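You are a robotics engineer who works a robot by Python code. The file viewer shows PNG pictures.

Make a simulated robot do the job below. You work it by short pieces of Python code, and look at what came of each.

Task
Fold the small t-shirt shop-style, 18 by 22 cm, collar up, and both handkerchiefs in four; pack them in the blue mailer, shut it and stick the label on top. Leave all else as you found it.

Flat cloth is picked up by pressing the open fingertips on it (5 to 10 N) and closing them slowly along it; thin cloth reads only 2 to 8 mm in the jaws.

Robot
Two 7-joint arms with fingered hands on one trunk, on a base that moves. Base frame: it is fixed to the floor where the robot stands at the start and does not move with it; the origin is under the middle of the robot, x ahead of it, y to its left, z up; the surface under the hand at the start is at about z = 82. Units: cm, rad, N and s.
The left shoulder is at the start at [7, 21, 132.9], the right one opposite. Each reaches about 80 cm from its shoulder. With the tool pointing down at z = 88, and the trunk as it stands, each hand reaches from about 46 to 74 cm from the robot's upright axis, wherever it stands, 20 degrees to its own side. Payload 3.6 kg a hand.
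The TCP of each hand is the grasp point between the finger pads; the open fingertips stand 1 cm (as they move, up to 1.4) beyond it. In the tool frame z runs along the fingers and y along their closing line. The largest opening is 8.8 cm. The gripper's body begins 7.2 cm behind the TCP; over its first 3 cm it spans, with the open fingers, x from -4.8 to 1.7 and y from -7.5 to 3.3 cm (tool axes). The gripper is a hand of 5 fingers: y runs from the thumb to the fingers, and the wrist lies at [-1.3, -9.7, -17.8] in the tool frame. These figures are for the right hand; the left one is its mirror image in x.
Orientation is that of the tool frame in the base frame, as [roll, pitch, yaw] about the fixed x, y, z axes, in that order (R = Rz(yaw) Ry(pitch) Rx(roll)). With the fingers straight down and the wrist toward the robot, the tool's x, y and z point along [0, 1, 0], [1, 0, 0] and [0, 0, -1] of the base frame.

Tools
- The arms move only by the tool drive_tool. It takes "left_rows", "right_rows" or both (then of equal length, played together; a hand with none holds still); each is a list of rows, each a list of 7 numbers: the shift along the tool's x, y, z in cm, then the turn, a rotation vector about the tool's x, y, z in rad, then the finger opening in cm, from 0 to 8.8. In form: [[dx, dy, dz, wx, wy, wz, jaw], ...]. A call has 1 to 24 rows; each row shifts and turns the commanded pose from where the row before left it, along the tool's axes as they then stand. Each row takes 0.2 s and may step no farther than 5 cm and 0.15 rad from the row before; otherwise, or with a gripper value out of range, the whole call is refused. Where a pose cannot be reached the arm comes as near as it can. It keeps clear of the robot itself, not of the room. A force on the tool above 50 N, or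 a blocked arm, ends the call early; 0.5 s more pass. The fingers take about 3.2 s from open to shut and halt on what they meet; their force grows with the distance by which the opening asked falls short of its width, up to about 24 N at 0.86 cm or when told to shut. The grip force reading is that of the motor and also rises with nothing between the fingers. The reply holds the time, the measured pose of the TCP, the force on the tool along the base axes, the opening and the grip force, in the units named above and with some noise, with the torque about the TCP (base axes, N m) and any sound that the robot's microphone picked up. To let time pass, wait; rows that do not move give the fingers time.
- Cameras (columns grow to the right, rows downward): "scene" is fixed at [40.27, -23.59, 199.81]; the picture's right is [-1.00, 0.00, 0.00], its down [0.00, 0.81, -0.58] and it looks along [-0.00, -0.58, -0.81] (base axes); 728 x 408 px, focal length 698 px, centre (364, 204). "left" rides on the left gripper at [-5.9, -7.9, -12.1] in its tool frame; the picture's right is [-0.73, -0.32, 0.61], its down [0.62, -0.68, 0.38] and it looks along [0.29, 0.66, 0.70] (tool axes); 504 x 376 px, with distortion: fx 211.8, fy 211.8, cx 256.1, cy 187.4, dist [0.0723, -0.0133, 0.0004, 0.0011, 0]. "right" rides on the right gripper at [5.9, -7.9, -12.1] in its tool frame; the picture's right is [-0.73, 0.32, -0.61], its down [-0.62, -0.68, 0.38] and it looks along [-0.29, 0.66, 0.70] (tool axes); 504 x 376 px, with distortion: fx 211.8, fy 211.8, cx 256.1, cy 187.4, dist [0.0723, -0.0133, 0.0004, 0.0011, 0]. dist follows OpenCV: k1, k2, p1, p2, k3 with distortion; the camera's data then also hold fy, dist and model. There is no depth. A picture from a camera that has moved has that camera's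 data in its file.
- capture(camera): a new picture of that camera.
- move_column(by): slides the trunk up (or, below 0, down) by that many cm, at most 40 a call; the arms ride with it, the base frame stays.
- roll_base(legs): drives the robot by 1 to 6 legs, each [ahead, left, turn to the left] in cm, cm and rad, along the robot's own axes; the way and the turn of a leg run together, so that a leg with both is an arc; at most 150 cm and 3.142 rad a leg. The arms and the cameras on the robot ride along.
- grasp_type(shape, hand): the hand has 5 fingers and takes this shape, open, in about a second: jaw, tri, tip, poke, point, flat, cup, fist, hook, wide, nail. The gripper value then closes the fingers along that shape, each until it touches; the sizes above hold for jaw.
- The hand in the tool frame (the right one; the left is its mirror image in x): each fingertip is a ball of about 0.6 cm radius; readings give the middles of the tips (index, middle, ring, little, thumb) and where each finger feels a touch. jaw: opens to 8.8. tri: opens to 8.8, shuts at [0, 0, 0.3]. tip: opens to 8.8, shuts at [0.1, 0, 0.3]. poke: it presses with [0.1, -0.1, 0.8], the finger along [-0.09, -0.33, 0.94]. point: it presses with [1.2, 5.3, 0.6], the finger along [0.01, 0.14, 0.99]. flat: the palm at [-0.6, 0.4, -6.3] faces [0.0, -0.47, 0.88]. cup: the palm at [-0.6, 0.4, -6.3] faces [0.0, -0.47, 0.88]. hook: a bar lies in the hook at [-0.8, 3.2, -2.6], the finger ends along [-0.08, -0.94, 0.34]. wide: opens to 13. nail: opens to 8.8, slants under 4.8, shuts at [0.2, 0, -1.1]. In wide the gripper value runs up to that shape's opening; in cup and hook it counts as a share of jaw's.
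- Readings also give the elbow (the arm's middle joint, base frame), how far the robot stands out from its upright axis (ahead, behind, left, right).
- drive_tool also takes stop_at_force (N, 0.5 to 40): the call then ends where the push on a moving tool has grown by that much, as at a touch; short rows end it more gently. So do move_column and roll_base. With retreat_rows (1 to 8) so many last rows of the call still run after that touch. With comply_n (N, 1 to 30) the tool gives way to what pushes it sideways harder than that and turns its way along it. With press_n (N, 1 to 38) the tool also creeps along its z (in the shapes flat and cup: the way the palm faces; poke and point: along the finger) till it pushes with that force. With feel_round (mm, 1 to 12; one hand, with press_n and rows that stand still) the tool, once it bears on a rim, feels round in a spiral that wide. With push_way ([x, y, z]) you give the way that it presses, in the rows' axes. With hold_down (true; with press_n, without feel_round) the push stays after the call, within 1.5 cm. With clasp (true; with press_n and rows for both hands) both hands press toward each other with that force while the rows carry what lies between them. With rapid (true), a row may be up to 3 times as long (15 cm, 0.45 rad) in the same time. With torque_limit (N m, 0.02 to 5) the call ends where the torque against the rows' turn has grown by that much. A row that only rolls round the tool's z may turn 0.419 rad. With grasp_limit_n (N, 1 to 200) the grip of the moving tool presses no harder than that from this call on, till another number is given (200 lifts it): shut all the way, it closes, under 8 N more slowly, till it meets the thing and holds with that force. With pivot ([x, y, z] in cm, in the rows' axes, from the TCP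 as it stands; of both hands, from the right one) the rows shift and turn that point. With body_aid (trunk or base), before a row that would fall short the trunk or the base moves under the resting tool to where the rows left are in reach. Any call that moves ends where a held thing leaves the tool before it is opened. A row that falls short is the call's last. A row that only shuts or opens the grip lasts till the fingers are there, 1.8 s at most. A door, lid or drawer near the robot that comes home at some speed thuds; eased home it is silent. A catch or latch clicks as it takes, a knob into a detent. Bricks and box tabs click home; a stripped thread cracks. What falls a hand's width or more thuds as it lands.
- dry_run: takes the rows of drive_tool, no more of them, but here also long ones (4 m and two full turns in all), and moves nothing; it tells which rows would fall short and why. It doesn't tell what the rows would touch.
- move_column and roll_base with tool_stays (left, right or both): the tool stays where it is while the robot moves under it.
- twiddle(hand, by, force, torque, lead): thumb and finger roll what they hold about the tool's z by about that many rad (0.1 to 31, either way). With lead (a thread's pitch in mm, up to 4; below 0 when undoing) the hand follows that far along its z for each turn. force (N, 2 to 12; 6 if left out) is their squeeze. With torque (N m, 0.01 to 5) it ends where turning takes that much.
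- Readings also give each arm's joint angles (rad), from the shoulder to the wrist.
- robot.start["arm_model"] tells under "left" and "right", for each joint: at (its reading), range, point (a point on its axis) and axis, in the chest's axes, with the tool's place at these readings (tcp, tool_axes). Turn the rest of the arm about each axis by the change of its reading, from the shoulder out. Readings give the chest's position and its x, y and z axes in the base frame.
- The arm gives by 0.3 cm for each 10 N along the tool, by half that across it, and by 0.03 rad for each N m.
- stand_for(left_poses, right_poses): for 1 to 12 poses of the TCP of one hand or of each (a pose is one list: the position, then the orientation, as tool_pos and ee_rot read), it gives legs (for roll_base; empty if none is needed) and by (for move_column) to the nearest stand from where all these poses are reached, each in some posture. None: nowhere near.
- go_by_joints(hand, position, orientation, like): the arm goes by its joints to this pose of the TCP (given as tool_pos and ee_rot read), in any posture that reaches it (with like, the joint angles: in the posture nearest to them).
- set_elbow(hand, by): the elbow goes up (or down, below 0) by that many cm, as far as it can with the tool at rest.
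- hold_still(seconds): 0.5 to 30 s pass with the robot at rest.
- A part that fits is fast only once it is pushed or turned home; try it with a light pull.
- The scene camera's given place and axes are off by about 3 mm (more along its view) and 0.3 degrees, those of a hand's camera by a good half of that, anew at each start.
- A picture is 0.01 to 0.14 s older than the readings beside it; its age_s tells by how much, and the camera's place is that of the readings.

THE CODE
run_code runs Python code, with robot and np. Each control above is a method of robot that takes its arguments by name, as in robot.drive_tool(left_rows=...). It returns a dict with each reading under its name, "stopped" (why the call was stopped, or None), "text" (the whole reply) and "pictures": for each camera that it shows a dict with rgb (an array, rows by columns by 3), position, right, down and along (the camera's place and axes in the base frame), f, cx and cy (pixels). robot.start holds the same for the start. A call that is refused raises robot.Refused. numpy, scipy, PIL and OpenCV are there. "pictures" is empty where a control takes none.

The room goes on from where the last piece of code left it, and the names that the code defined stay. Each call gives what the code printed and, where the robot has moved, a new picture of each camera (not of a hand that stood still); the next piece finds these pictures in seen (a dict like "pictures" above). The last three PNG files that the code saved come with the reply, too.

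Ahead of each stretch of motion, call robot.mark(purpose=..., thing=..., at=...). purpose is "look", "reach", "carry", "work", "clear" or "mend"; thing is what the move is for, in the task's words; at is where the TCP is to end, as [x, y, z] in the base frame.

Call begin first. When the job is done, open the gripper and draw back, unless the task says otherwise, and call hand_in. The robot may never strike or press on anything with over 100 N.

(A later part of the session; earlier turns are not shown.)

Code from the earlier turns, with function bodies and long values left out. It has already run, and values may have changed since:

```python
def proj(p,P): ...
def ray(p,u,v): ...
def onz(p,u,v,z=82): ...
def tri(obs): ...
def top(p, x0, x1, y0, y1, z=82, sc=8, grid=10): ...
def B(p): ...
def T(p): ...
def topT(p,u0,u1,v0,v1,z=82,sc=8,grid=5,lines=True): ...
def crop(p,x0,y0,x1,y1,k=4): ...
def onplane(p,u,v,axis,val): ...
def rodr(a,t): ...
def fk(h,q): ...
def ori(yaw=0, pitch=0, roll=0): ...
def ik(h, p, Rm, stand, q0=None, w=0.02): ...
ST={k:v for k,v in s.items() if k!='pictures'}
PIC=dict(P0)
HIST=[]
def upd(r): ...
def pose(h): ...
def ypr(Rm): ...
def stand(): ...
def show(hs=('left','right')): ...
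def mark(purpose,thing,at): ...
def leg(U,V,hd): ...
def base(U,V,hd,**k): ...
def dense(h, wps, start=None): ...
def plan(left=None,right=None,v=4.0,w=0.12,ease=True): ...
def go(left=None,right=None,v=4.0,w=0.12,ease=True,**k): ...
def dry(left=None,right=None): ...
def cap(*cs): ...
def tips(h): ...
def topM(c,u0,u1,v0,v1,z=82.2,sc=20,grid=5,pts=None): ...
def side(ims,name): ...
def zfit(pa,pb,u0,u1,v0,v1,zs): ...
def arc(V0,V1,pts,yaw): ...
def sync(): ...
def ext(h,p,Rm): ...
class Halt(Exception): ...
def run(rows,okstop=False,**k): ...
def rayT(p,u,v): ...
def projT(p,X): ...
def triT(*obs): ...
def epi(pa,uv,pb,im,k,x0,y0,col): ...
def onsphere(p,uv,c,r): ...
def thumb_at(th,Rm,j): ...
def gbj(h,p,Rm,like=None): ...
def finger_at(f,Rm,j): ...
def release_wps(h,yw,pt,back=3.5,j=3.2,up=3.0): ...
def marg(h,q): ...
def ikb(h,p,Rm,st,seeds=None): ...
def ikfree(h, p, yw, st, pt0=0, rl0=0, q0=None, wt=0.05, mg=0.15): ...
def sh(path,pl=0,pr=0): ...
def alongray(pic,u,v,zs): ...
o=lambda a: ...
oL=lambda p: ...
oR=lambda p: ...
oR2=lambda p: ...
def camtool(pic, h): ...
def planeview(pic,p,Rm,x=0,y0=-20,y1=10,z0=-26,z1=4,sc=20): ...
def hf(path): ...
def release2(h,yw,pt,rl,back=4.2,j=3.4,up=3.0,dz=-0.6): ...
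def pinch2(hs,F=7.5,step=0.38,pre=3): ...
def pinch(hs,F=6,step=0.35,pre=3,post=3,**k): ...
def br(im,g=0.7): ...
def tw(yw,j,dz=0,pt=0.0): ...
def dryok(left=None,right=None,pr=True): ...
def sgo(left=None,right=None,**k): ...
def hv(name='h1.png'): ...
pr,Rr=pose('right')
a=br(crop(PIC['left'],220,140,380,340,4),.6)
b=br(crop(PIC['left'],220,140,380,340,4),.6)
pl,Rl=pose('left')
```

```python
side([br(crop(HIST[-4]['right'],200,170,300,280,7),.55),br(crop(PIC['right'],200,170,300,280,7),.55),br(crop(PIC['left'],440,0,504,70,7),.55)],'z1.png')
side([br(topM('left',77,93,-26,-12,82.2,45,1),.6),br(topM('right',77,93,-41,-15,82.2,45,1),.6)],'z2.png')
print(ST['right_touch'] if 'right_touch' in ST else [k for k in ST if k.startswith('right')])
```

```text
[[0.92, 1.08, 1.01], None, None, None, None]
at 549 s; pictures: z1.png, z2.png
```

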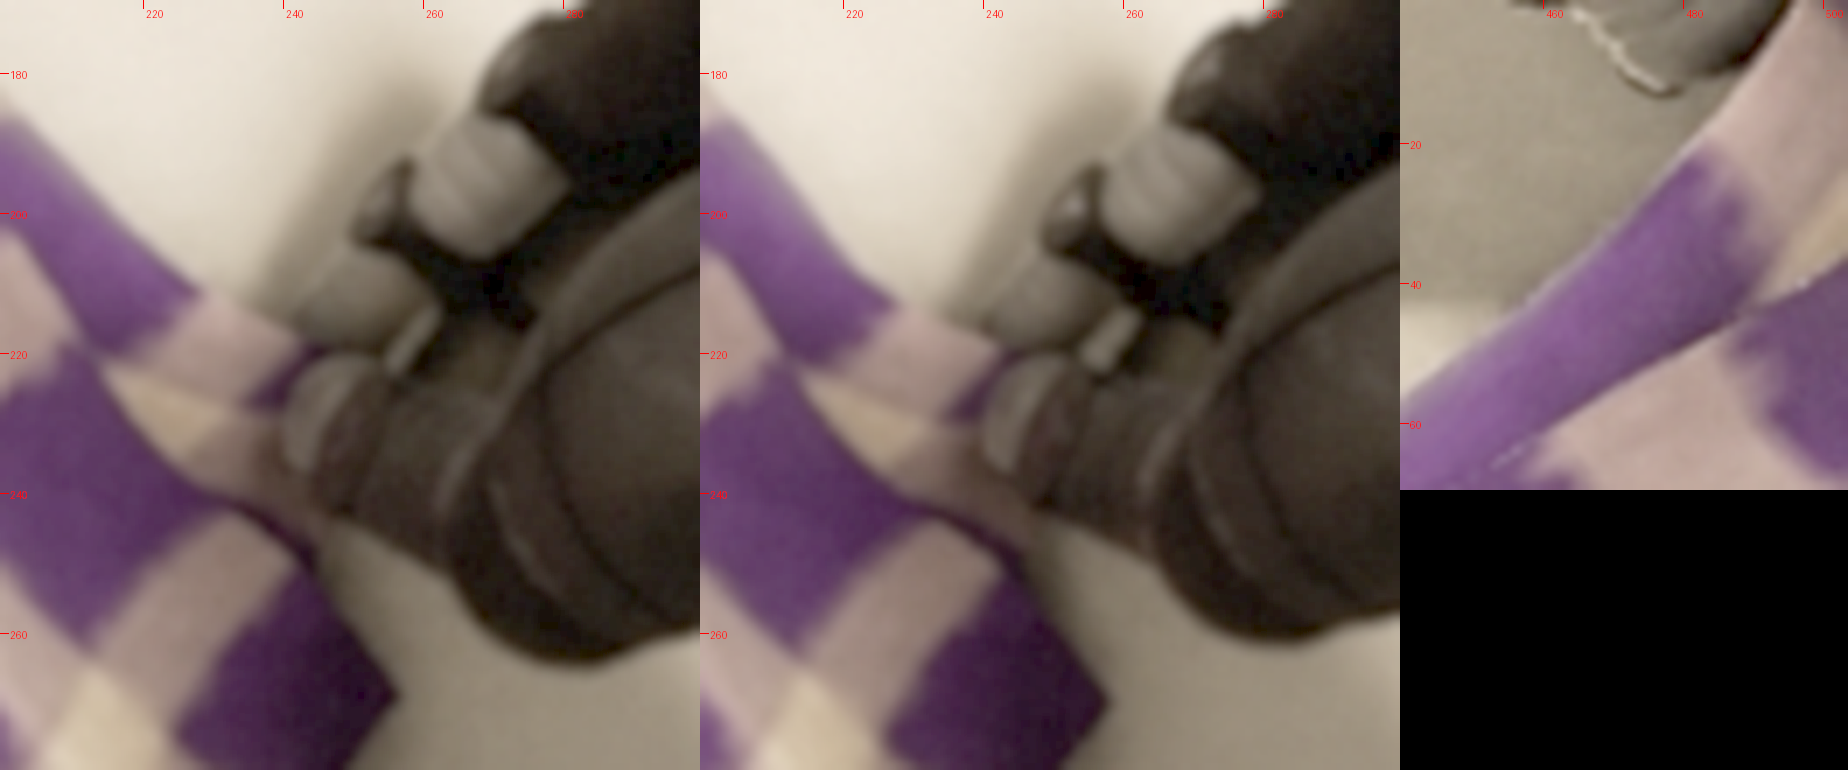

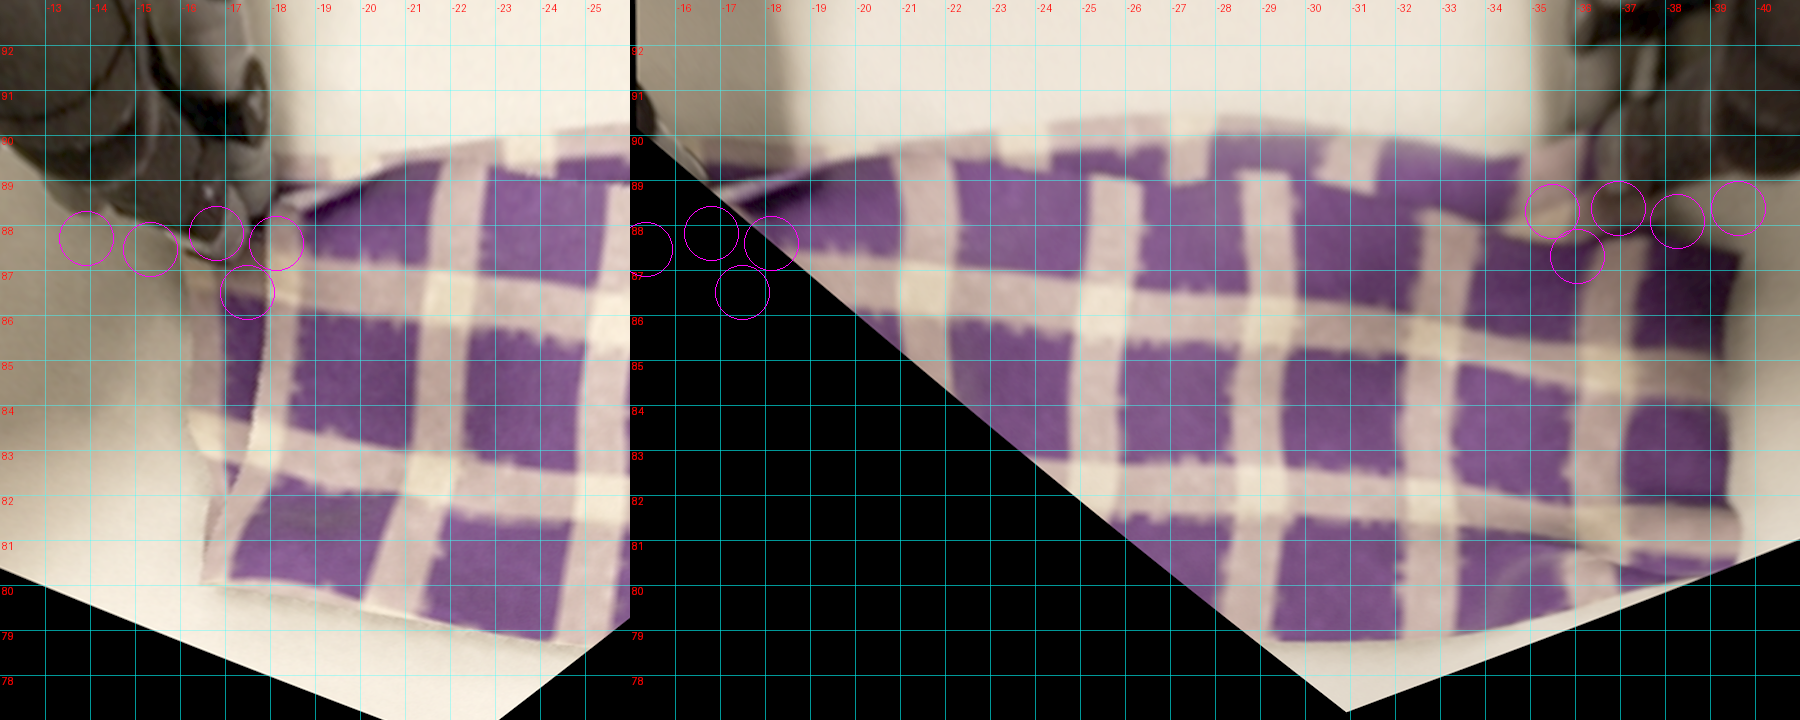

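```python
mark('mend','purple handkerchief',[86.3,-17.5,83.0])
pr,Rr=pose('right')
go([([86.5,-16.6,85.0],ori(-9,0),4.0),([86.3,-16.6,83.45],ori(-10,0),4.2),([86.3,-17.45,83.25],ori(-10,0),4.2)],
   [(pr+[0,.3,-.2],Rr,0),(pr+[0,.7,-.5],Rr,0),(pr+[0,1.0,-.7],Rr,0)],v=[.2,.7,.5],okstop=True)
cap('left');a=br(crop(PIC['left'],220,140,380,340,4),.6)
pinch(['left'],F=6.5,step=.3,pre=3,post=3,grasp_limit_n=17)
cap('left');b=br(crop(PIC['left'],220,140,380,340,4),.6)
print(ST['left_touch'])
run({'left_rows':[[0,0,0,0,0,0,0]]*5},press_n=1.5,okstop=True);show(['left']);print(ST['left_touch'],ST['left_fingertips'])
pl,Rl=pose('left')
go([(pl+[0,-.1,1.0],Rl,0),(pl+[0,-.3,2.4],ori(-9,1),0)],v=.5,okstop=True)
cap();show();hv()
side([a,b,br(crop(PIC['left'],220,140,380,340,4),.6)],'z1.png')
print(ST['left_fingertips'],ST['left_touch'])
```

```text
left joints allow a turn about the tool's z of: [1.92, -0.524]|right joints allow a turn about the tool's z of: [1.745, -2.269]
left joints allow a turn about the tool's z of: [1.92, -0.698]
t 558.4 stand [ 32.14 -30.02   1.89 125.27] stopped None
left [ 86.31 -17.51  82.9 ] ypr [-9.8  0.2 -0.1] F [-0.4 -0.4  6.4] w 0.81 gf 17.1 elb [ 54.   3. 101.] q [ 0.5   0.46 -0.84  1.6   0.3  -1.08  0.63]
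[[-0.43, 0.94, 0.21], [0.87, 0.8, 0.2], [2.29, 0.61, -0.04], [3.58, 0.75, -0.96], [-0.22, -0.1, 0.02]]
[[-0.93, 0.84, 1.01], None, None, None, None]
left joints allow a turn about the tool's z of: [1.92, -0.524]
t 559.6 stand [ 32.14 -30.02   1.89 125.27] stopped None
left [ 86.35 -17.5   82.92] ypr [-9.8 -0.1 -0.1] F [-1.4 -1.   2. ] w 0.81 gf 16.5 elb [ 54.   3. 101.] q [ 0.51  0.46 -0.84  1.6   0.31 -1.09  0.63]
[[-0.93, 0.84, 1.01], None, None, None, None] [[-0.39, 1.0, 0.16], [0.87, 0.8, 0.2], [2.29, 0.61, -0.04], [3.56, 0.67, -1.01], [-0.12, -0.14, 0.01]]
left joints allow a turn about the tool's z of: [1.92, -0.349]
t 561.2 stand [ 32.14 -30.02   1.89 125.27] stopped None
left [ 86.3  -17.73  85.21] ypr [-9.2  0.8  0.1] F [-0.7 -1.  -1.6] w 0.79 gf 16.8 elb [ 54.   3. 102.] q [ 0.52  0.47 -0.83  1.67  0.3  -1.15  0.65]
right [ 87.68 -35.06  84.51] ypr [ 5.2  1.7 -0. ] F [ 0.3  0.3 -0.6] w 0.37 gf 10.2 elb [ 69. -60. 119.] q [ 1.41  0.39 -2.13  1.59  0.54 -0.92  1.76]
[[-0.42, 1.14, 0.19], [0.87, 0.8, 0.2], [2.29, 0.61, -0.04], [3.56, 0.67, -1.01], [-0.12, -0.14, 0.01]] [[-0.93, 0.84, 1.01], None, None, None, None]
at 561 s; pictures: scene, right, left, h1.png, z1.png
```

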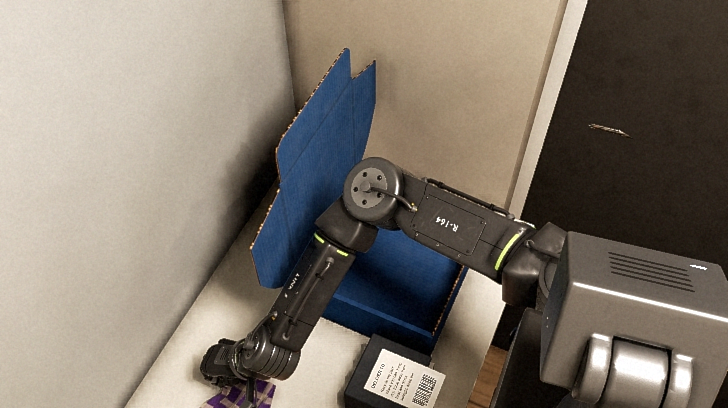

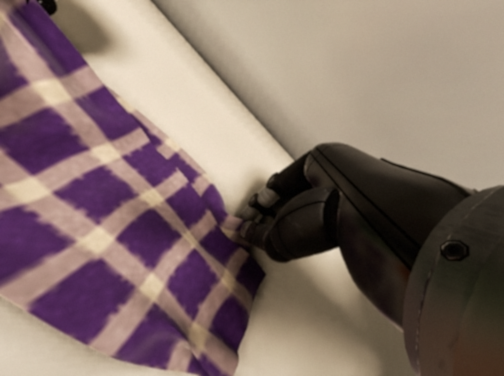

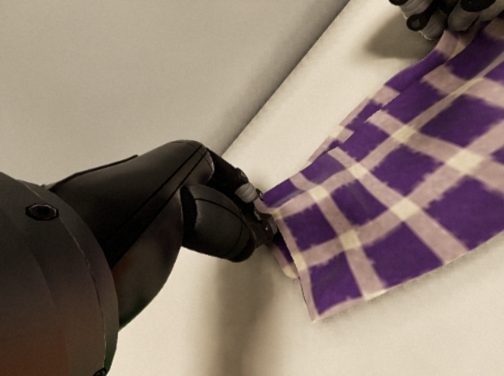

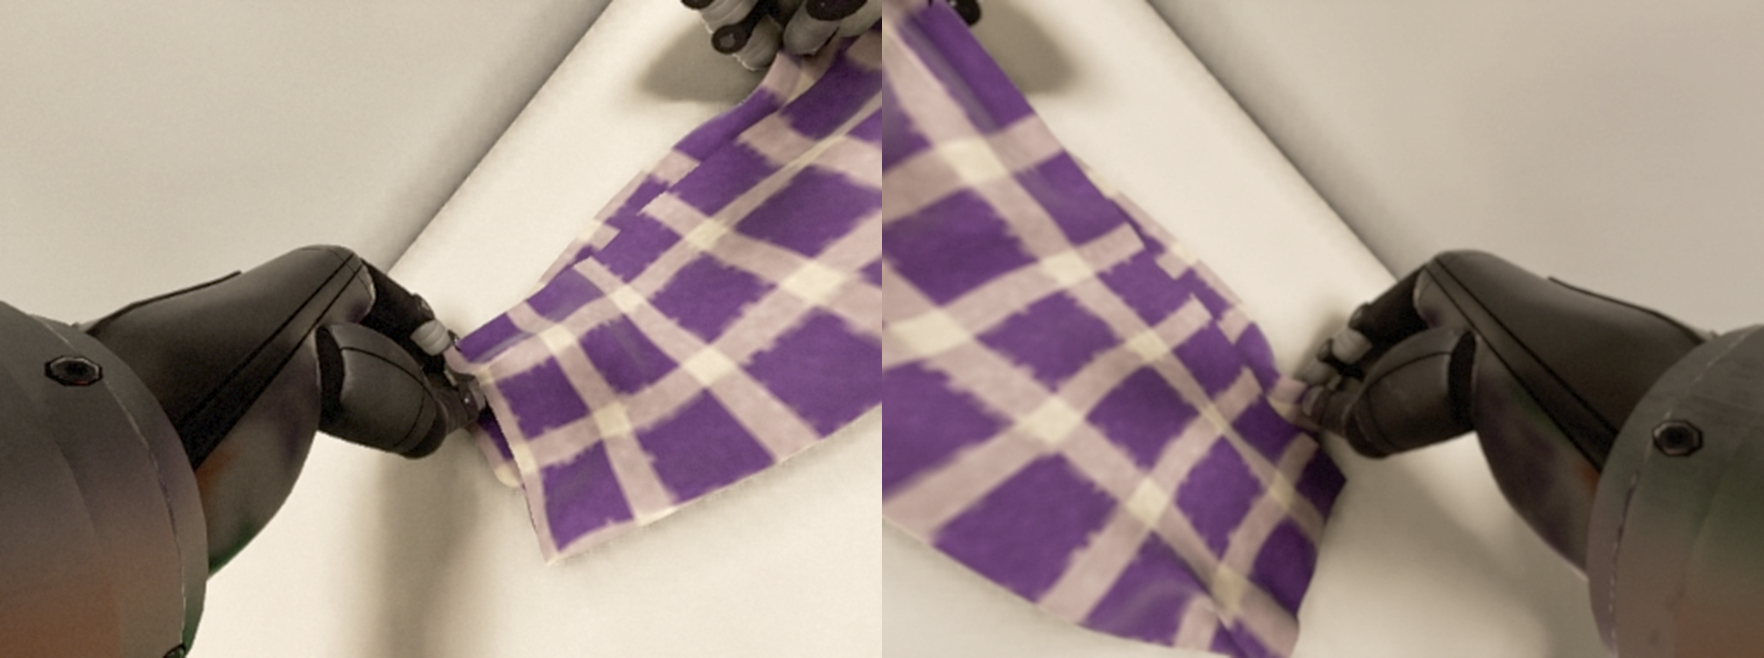

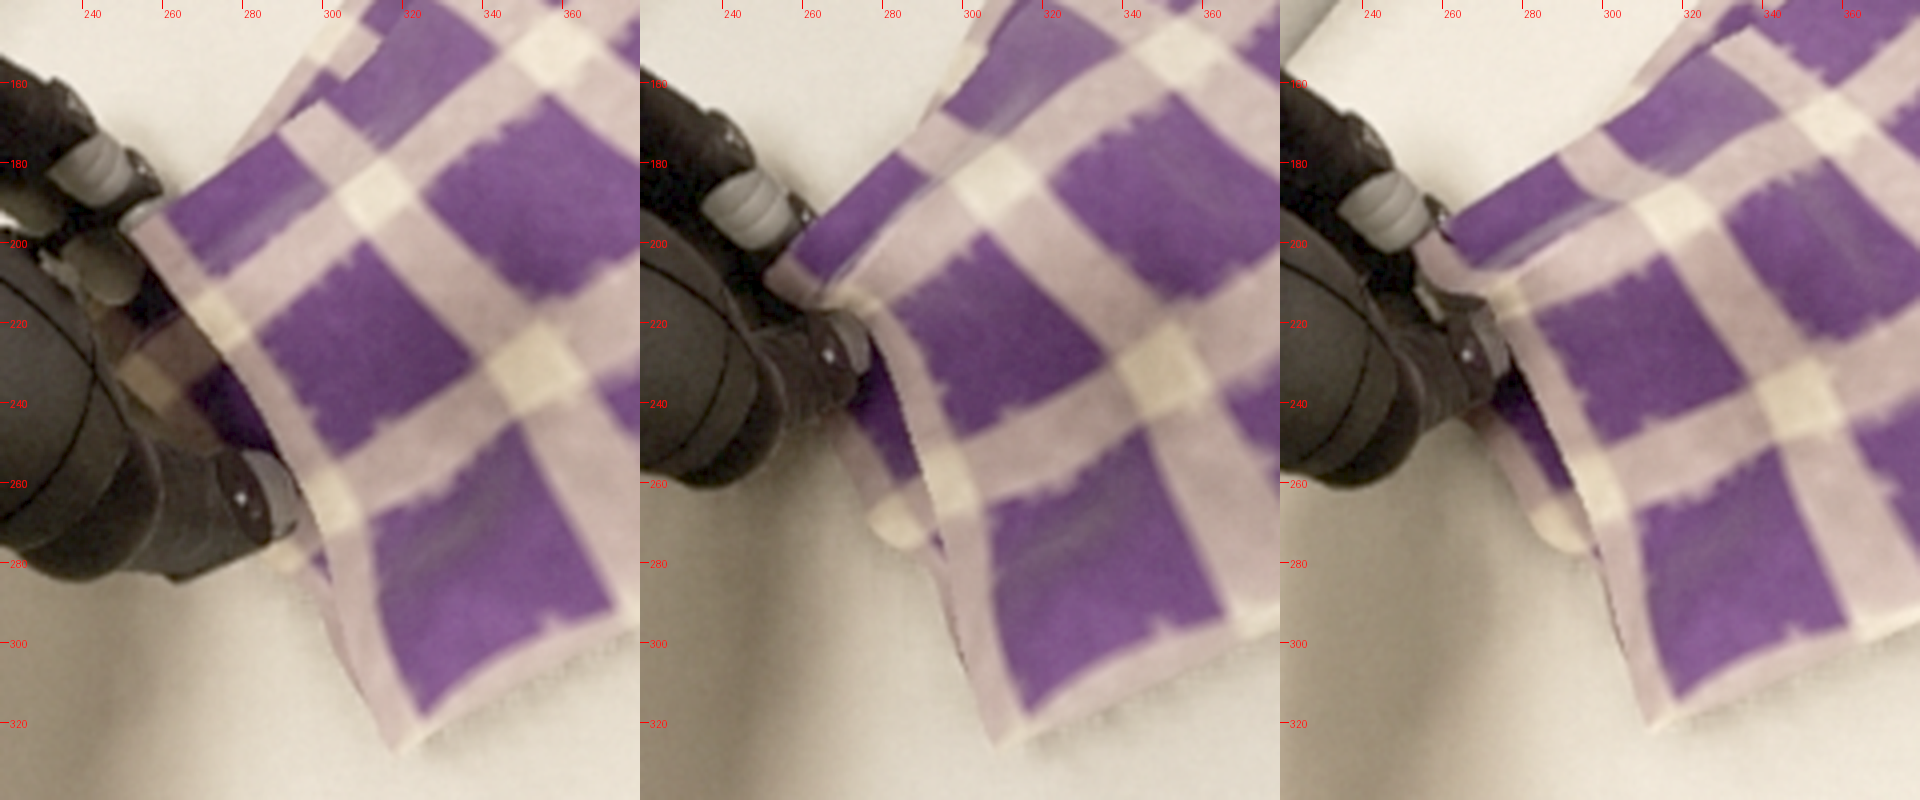

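```python
mark('mend','purple handkerchief',[86,-34.9,96])
L=[([86.0,-17.7,89],ori(-9,7),0),([85.5,-17.7,96],ori(-9,20),0)]
Rw=[([86.6,-35.0,89],ori(6,7),0),([85.5,-35.0,96],ori(8,20),0)]
sgo(L,Rw,v=1.3,okstop=True)
cap();show();hv()
```

```text
left joints allow a turn about the tool's z of: [4.189, -0.698]|right joints allow a turn about the tool's z of: [1.222, -6.283]
t 564.0 stand [ 32.14 -30.02   1.89 125.16] stopped None
left [ 85.44 -17.67  96.05] ypr [-9.2 20.1 -0.1] F [ 0.2 -1.  -1.6] w 0.55 gf 17.4 elb [ 51.   7. 102.] q [ 0.43  0.58 -0.73  2.06  0.1  -1.15  0.76]
right [ 85.51 -34.99  96.01] ypr [ 7.7 20.   0. ] F [-0.7 -0.2 -0.7] w 0.37 gf 11.1 elb [ 68. -64. 124.] q [ 1.56  0.55 -2.1   2.03  0.21 -1.23  1.92]
at 564 s; pictures: scene, right, left, h1.png
```

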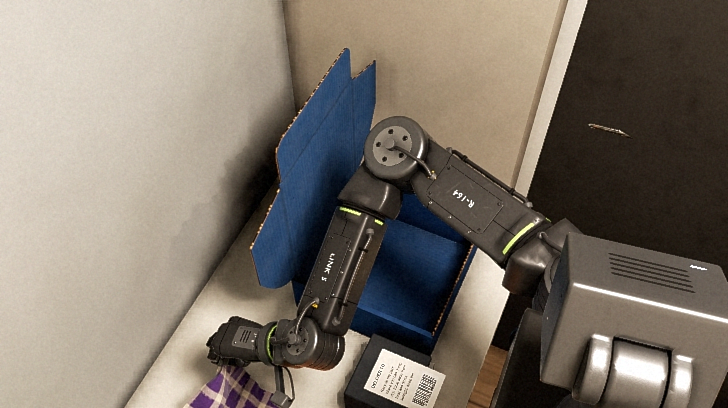

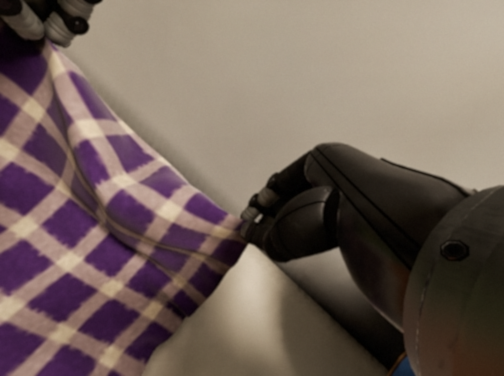

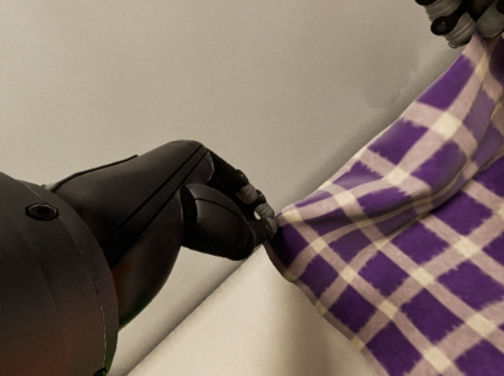

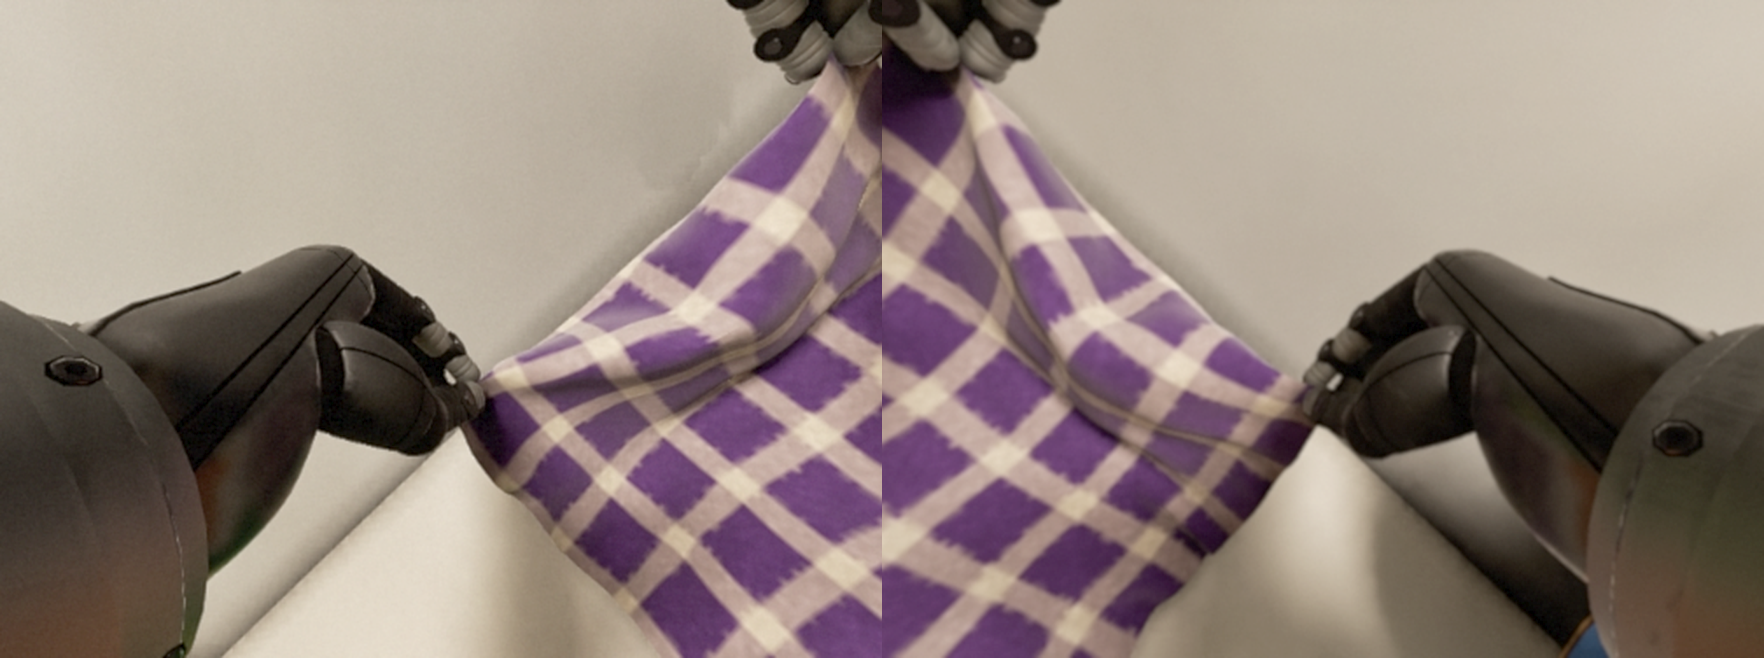

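```python
side([br(topM('left',68,98,-43,-11,82.2,20,2)),br(topM('right',68,98,-43,-11,82.2,20,2)),br(topM('scene',68,98,-43,-11,82.2,20,2))],'z1.png')
```

```text
at 564 s; pictures: z1.png
```

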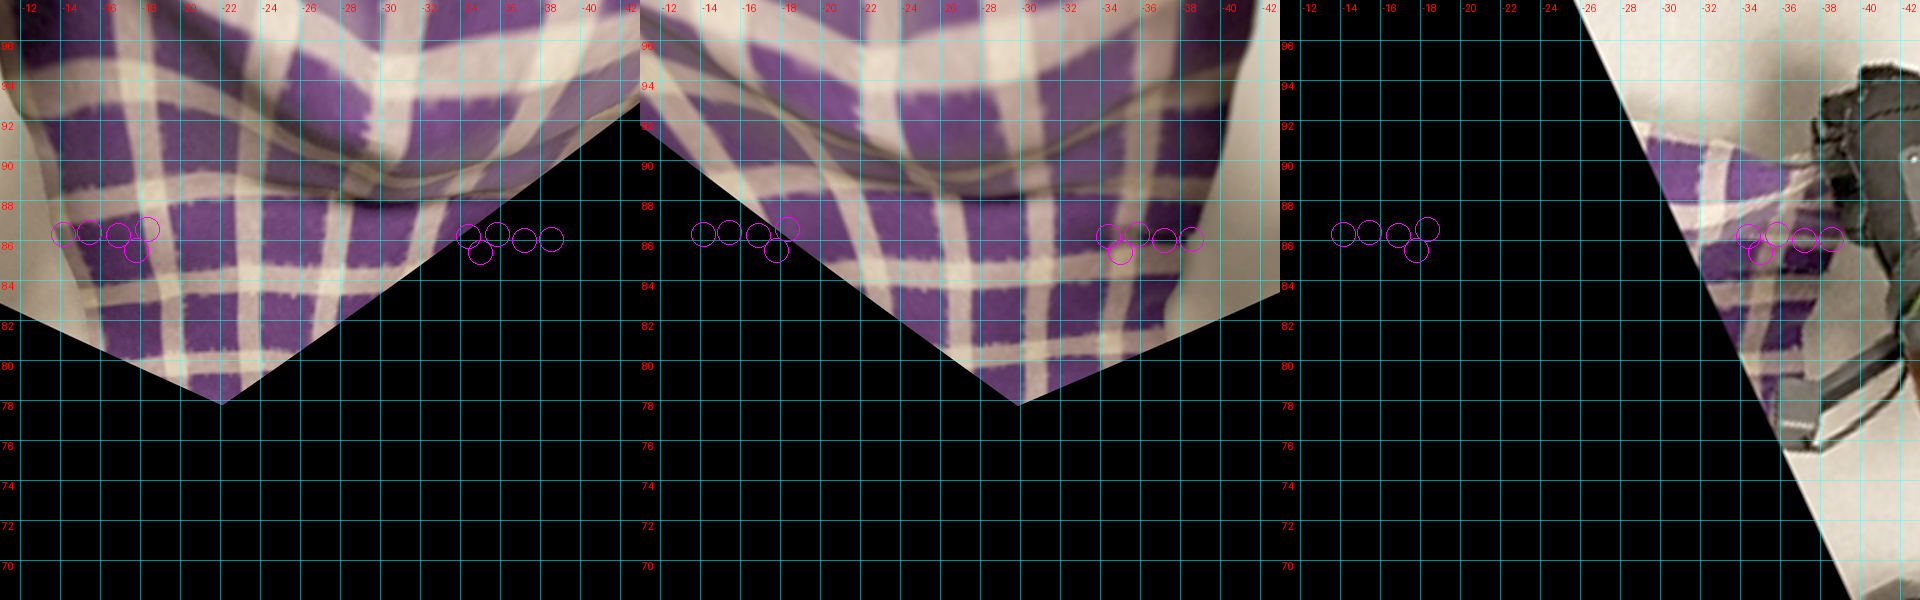

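```python
mark('mend','purple handkerchief',[96.7,-35.6,83.6])
L=[([90.3,-17.4,90.6],ori(-9,14),0),([93.1,-17.3,86.6],ori(-8,9),0),([94.7,-17.3,83.6],ori(-8,6),0)]
Rw=[([91.8,-35.4,90.6],ori(8,14),0),([95.1,-35.55,86.6],ori(8,9),0),([96.7,-35.6,83.6],ori(8,6),0)]
sgo(L,Rw,v=1.5,okstop=True)
cap();show();hv()
side([br(topM('left',72,104,-43,-11,82.2,20,2)),br(topM('right',72,104,-43,-11,82.2,20,2)),br(topM('scene',72,104,-43,-11,82.2,20,2))],'z1.png')
```

```text
left joints allow a turn about the tool's z of: [1.222, -1.222]|right joints allow a turn about the tool's z of: [1.222, -0.524]
t 567.3 stand [ 32.14 -30.02   1.89 125.3 ] stopped None
left [ 94.75 -17.3   83.61] ypr [-7.8  6.1  0. ] F [-0.6 -0.8 -0.4] w 0.44 gf 16.8 elb [ 58.  -0. 103.] q [ 0.65  0.34 -0.83  1.28  0.29 -0.9   0.57]
right [ 96.77 -35.55  83.63] ypr [ 8.1  6.2 -0. ] F [-0.3  0.2  0.2] w 0.37 gf 10.6 elb [ 69. -56. 118.] q [ 1.38  0.27 -2.16  1.17  0.61 -0.62  1.61]
at 567 s; pictures: scene, right, left, h1.png, z1.png
```

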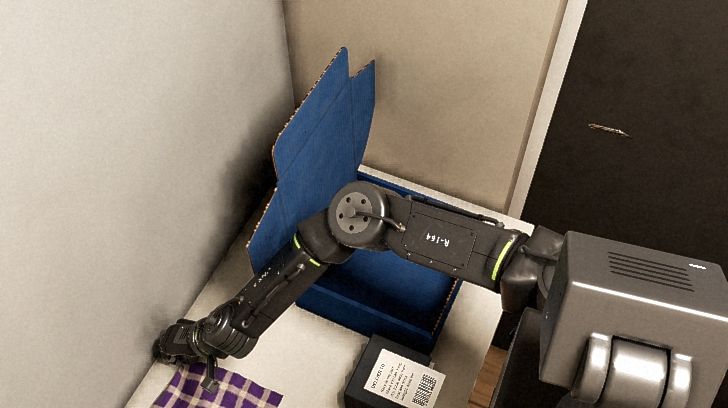

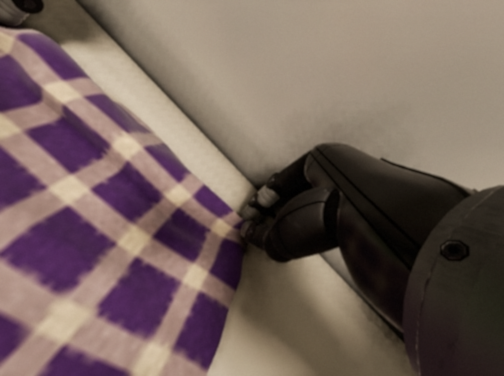

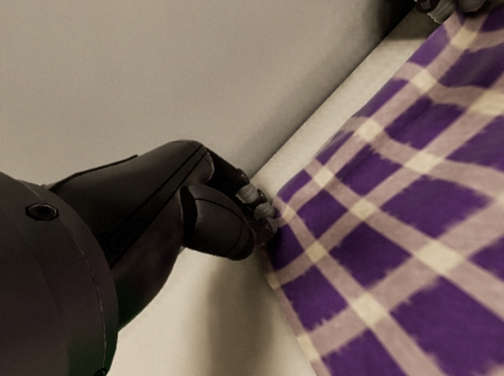

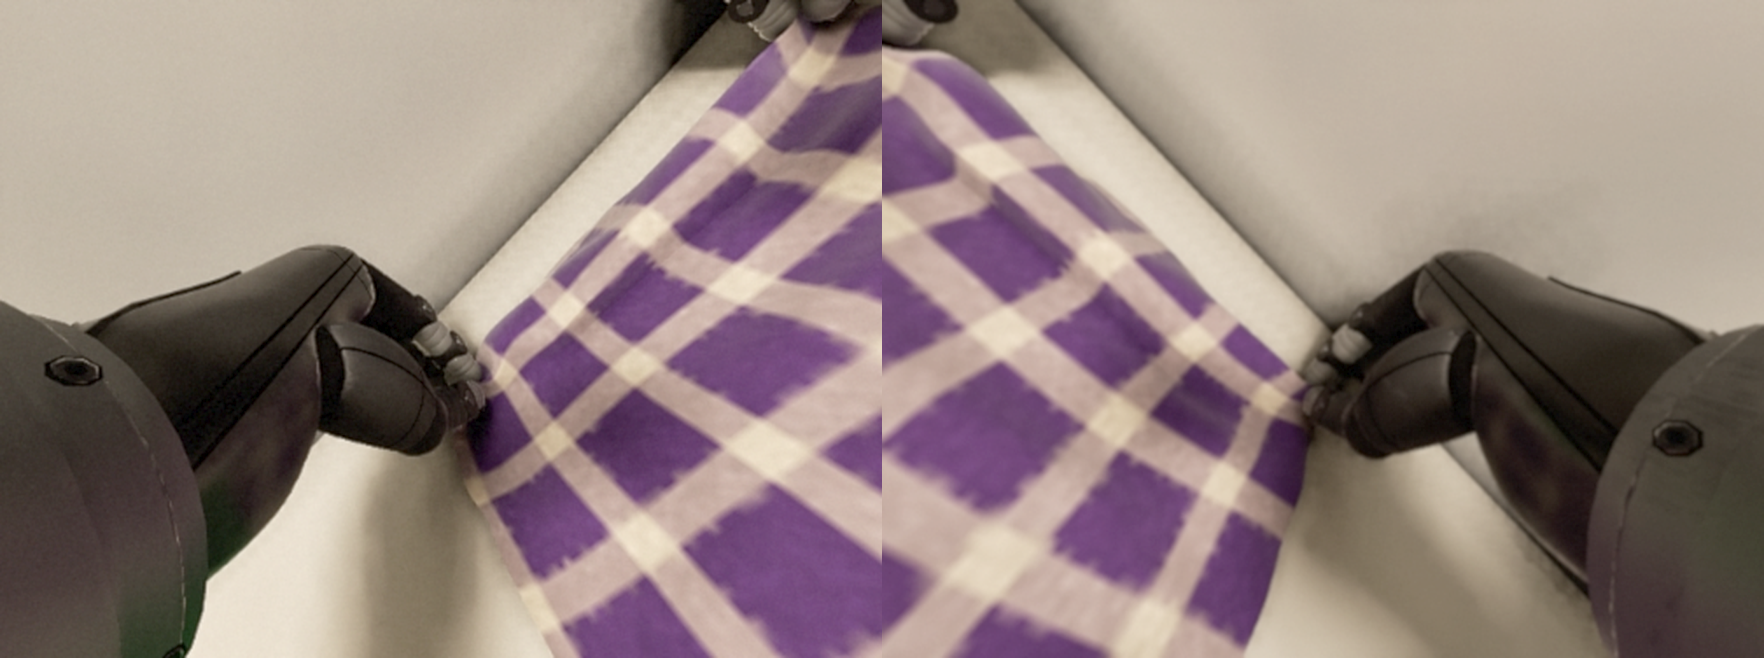

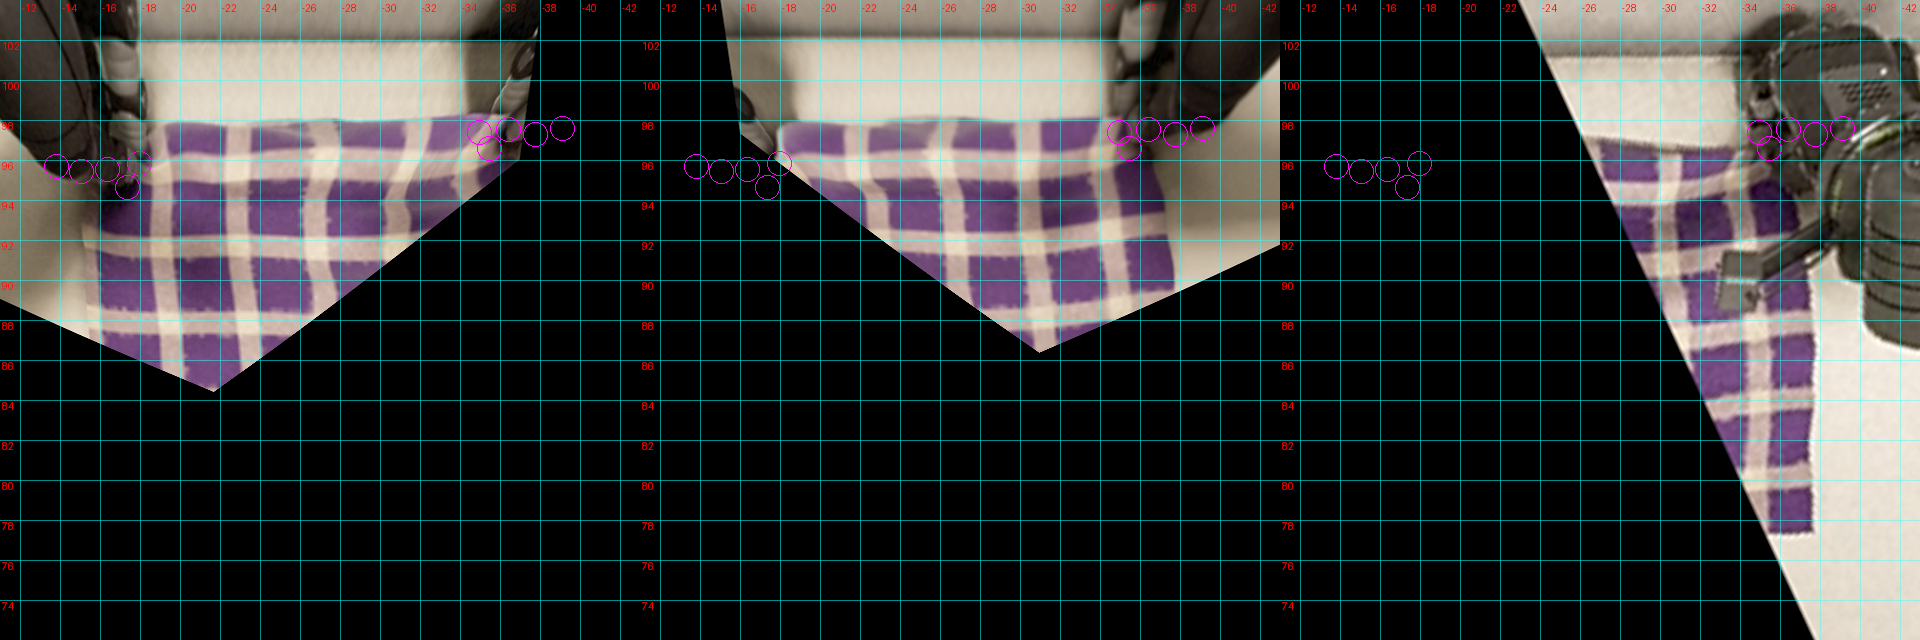

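```python
mark('clear','purple handkerchief',[90,-35.4,88])
L=[([95.3,-17.3,83.4],ori(-8,4),2.0),([95.9,-17.3,83.45],ori(-8,4),3.4),([95.7,-17.2,85.5],ori(-8,5),3.8)]
Rw=[([96.8,-35.5,83.4],ori(8,5),1.6),([96.8,-35.5,83.45],ori(8,5),2.6),([96.3,-35.4,85.5],ori(8,6),3.4)]
go(L,Rw,v=[.15,.15,.8],okstop=True,ease=False)
if ST['stopped']:
    go(L[1:],Rw[1:],v=[.2,.8],okstop=True,ease=False)
cap();show();hv()
```

```text
left joints allow a turn about the tool's z of: [1.222, -1.222]|right joints allow a turn about the tool's z of: [1.396, -0.524]
t 570.3 stand [ 32.14 -30.02   1.89 125.3 ] stopped None
left [ 95.72 -17.14  85.44] ypr [-7.8  4.9  0. ] F [-0.6  0.1 -1.3] w 3.83 gf 0.1 elb [ 59.  -0. 104.] q [ 0.7   0.33 -0.81  1.27  0.34 -0.95  0.53]
right [ 96.23 -35.35  85.52] ypr [8.1 5.7 0. ] F [-0.4  0.1 -1. ] w 3.23 gf 0.0 elb [ 70. -57. 119.] q [ 1.43  0.3  -2.15  1.25  0.63 -0.66  1.6 ]
at 570 s; pictures: scene, right, left, h1.png
```

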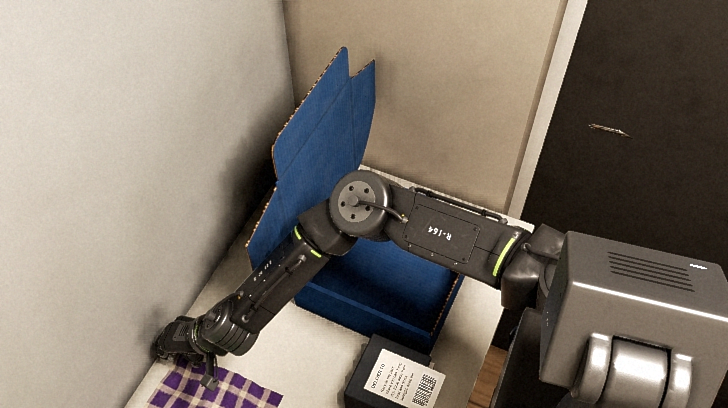

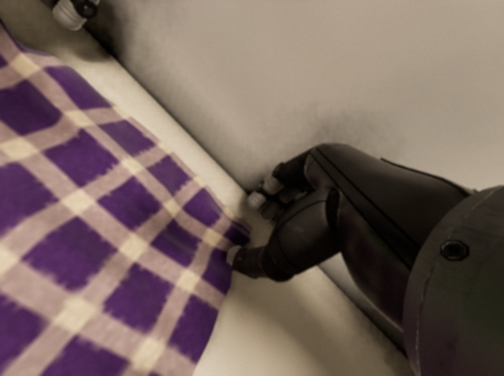

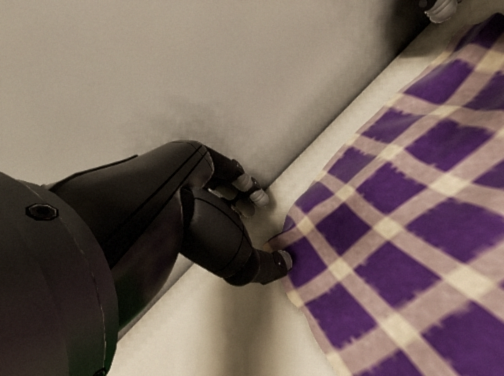

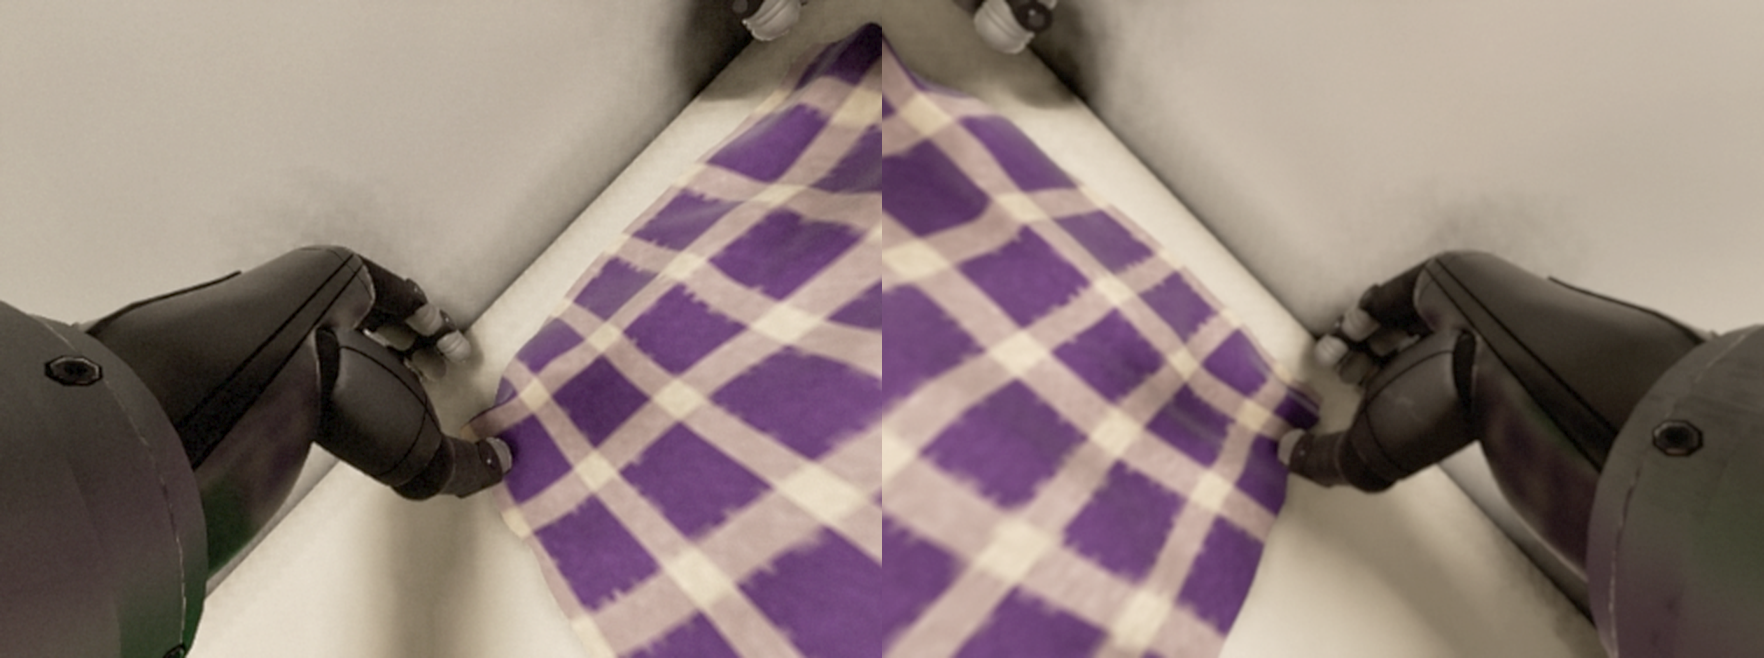

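```python
mark('reach','purple handkerchief',[88.2,-35.3,87.5])
L=[([93,-17.3,87.8],ori(-8,4),4.2),([88.2,-17.5,88],ori(-8,1),4.2)]
Rw=[([93,-35.3,87.8],ori(8,4),4.2),([88.2,-35.3,88],ori(8,1),4.2)]
sgo(L,Rw,v=1.8)
cap();show();hv()
side([br(topM('left',74,104,-41,-12,82.2,22,2)),br(topM('right',74,104,-41,-12,82.2,22,2)),br(topM('scene',74,104,-41,-12,82.2,22,2))],'z1.png')
side([br(crop(HIST[124]['scene'],230,30,480,350,3)),br(crop(PIC['scene'],230,30,480,350,3))],'z2.png')
```

```text
left joints allow a turn about the tool's z of: [1.92, -0.349]|right joints allow a turn about the tool's z of: [1.745, -0.698]
t 572.0 stand [ 32.14 -30.02   1.89 125.25] stopped None
left [ 88.25 -17.49  88.  ] ypr [-8.1  1.3 -0. ] F [-0.5 -0.4 -0.8] w 4.18 gf 0.1 elb [ 55.   3. 103.] q [ 0.59  0.46 -0.82  1.67  0.34 -1.2   0.65]
right [ 88.27 -35.31  87.95] ypr [7.9 1.3 0.1] F [ 0.4  0.4 -0.7] w 4.14 gf 0.0 elb [ 69. -61. 122.] q [ 1.5   0.43 -2.12  1.65  0.62 -0.89  1.67]
at 572 s; pictures: scene, right, left, h1.png, z1.png, z2.png
```

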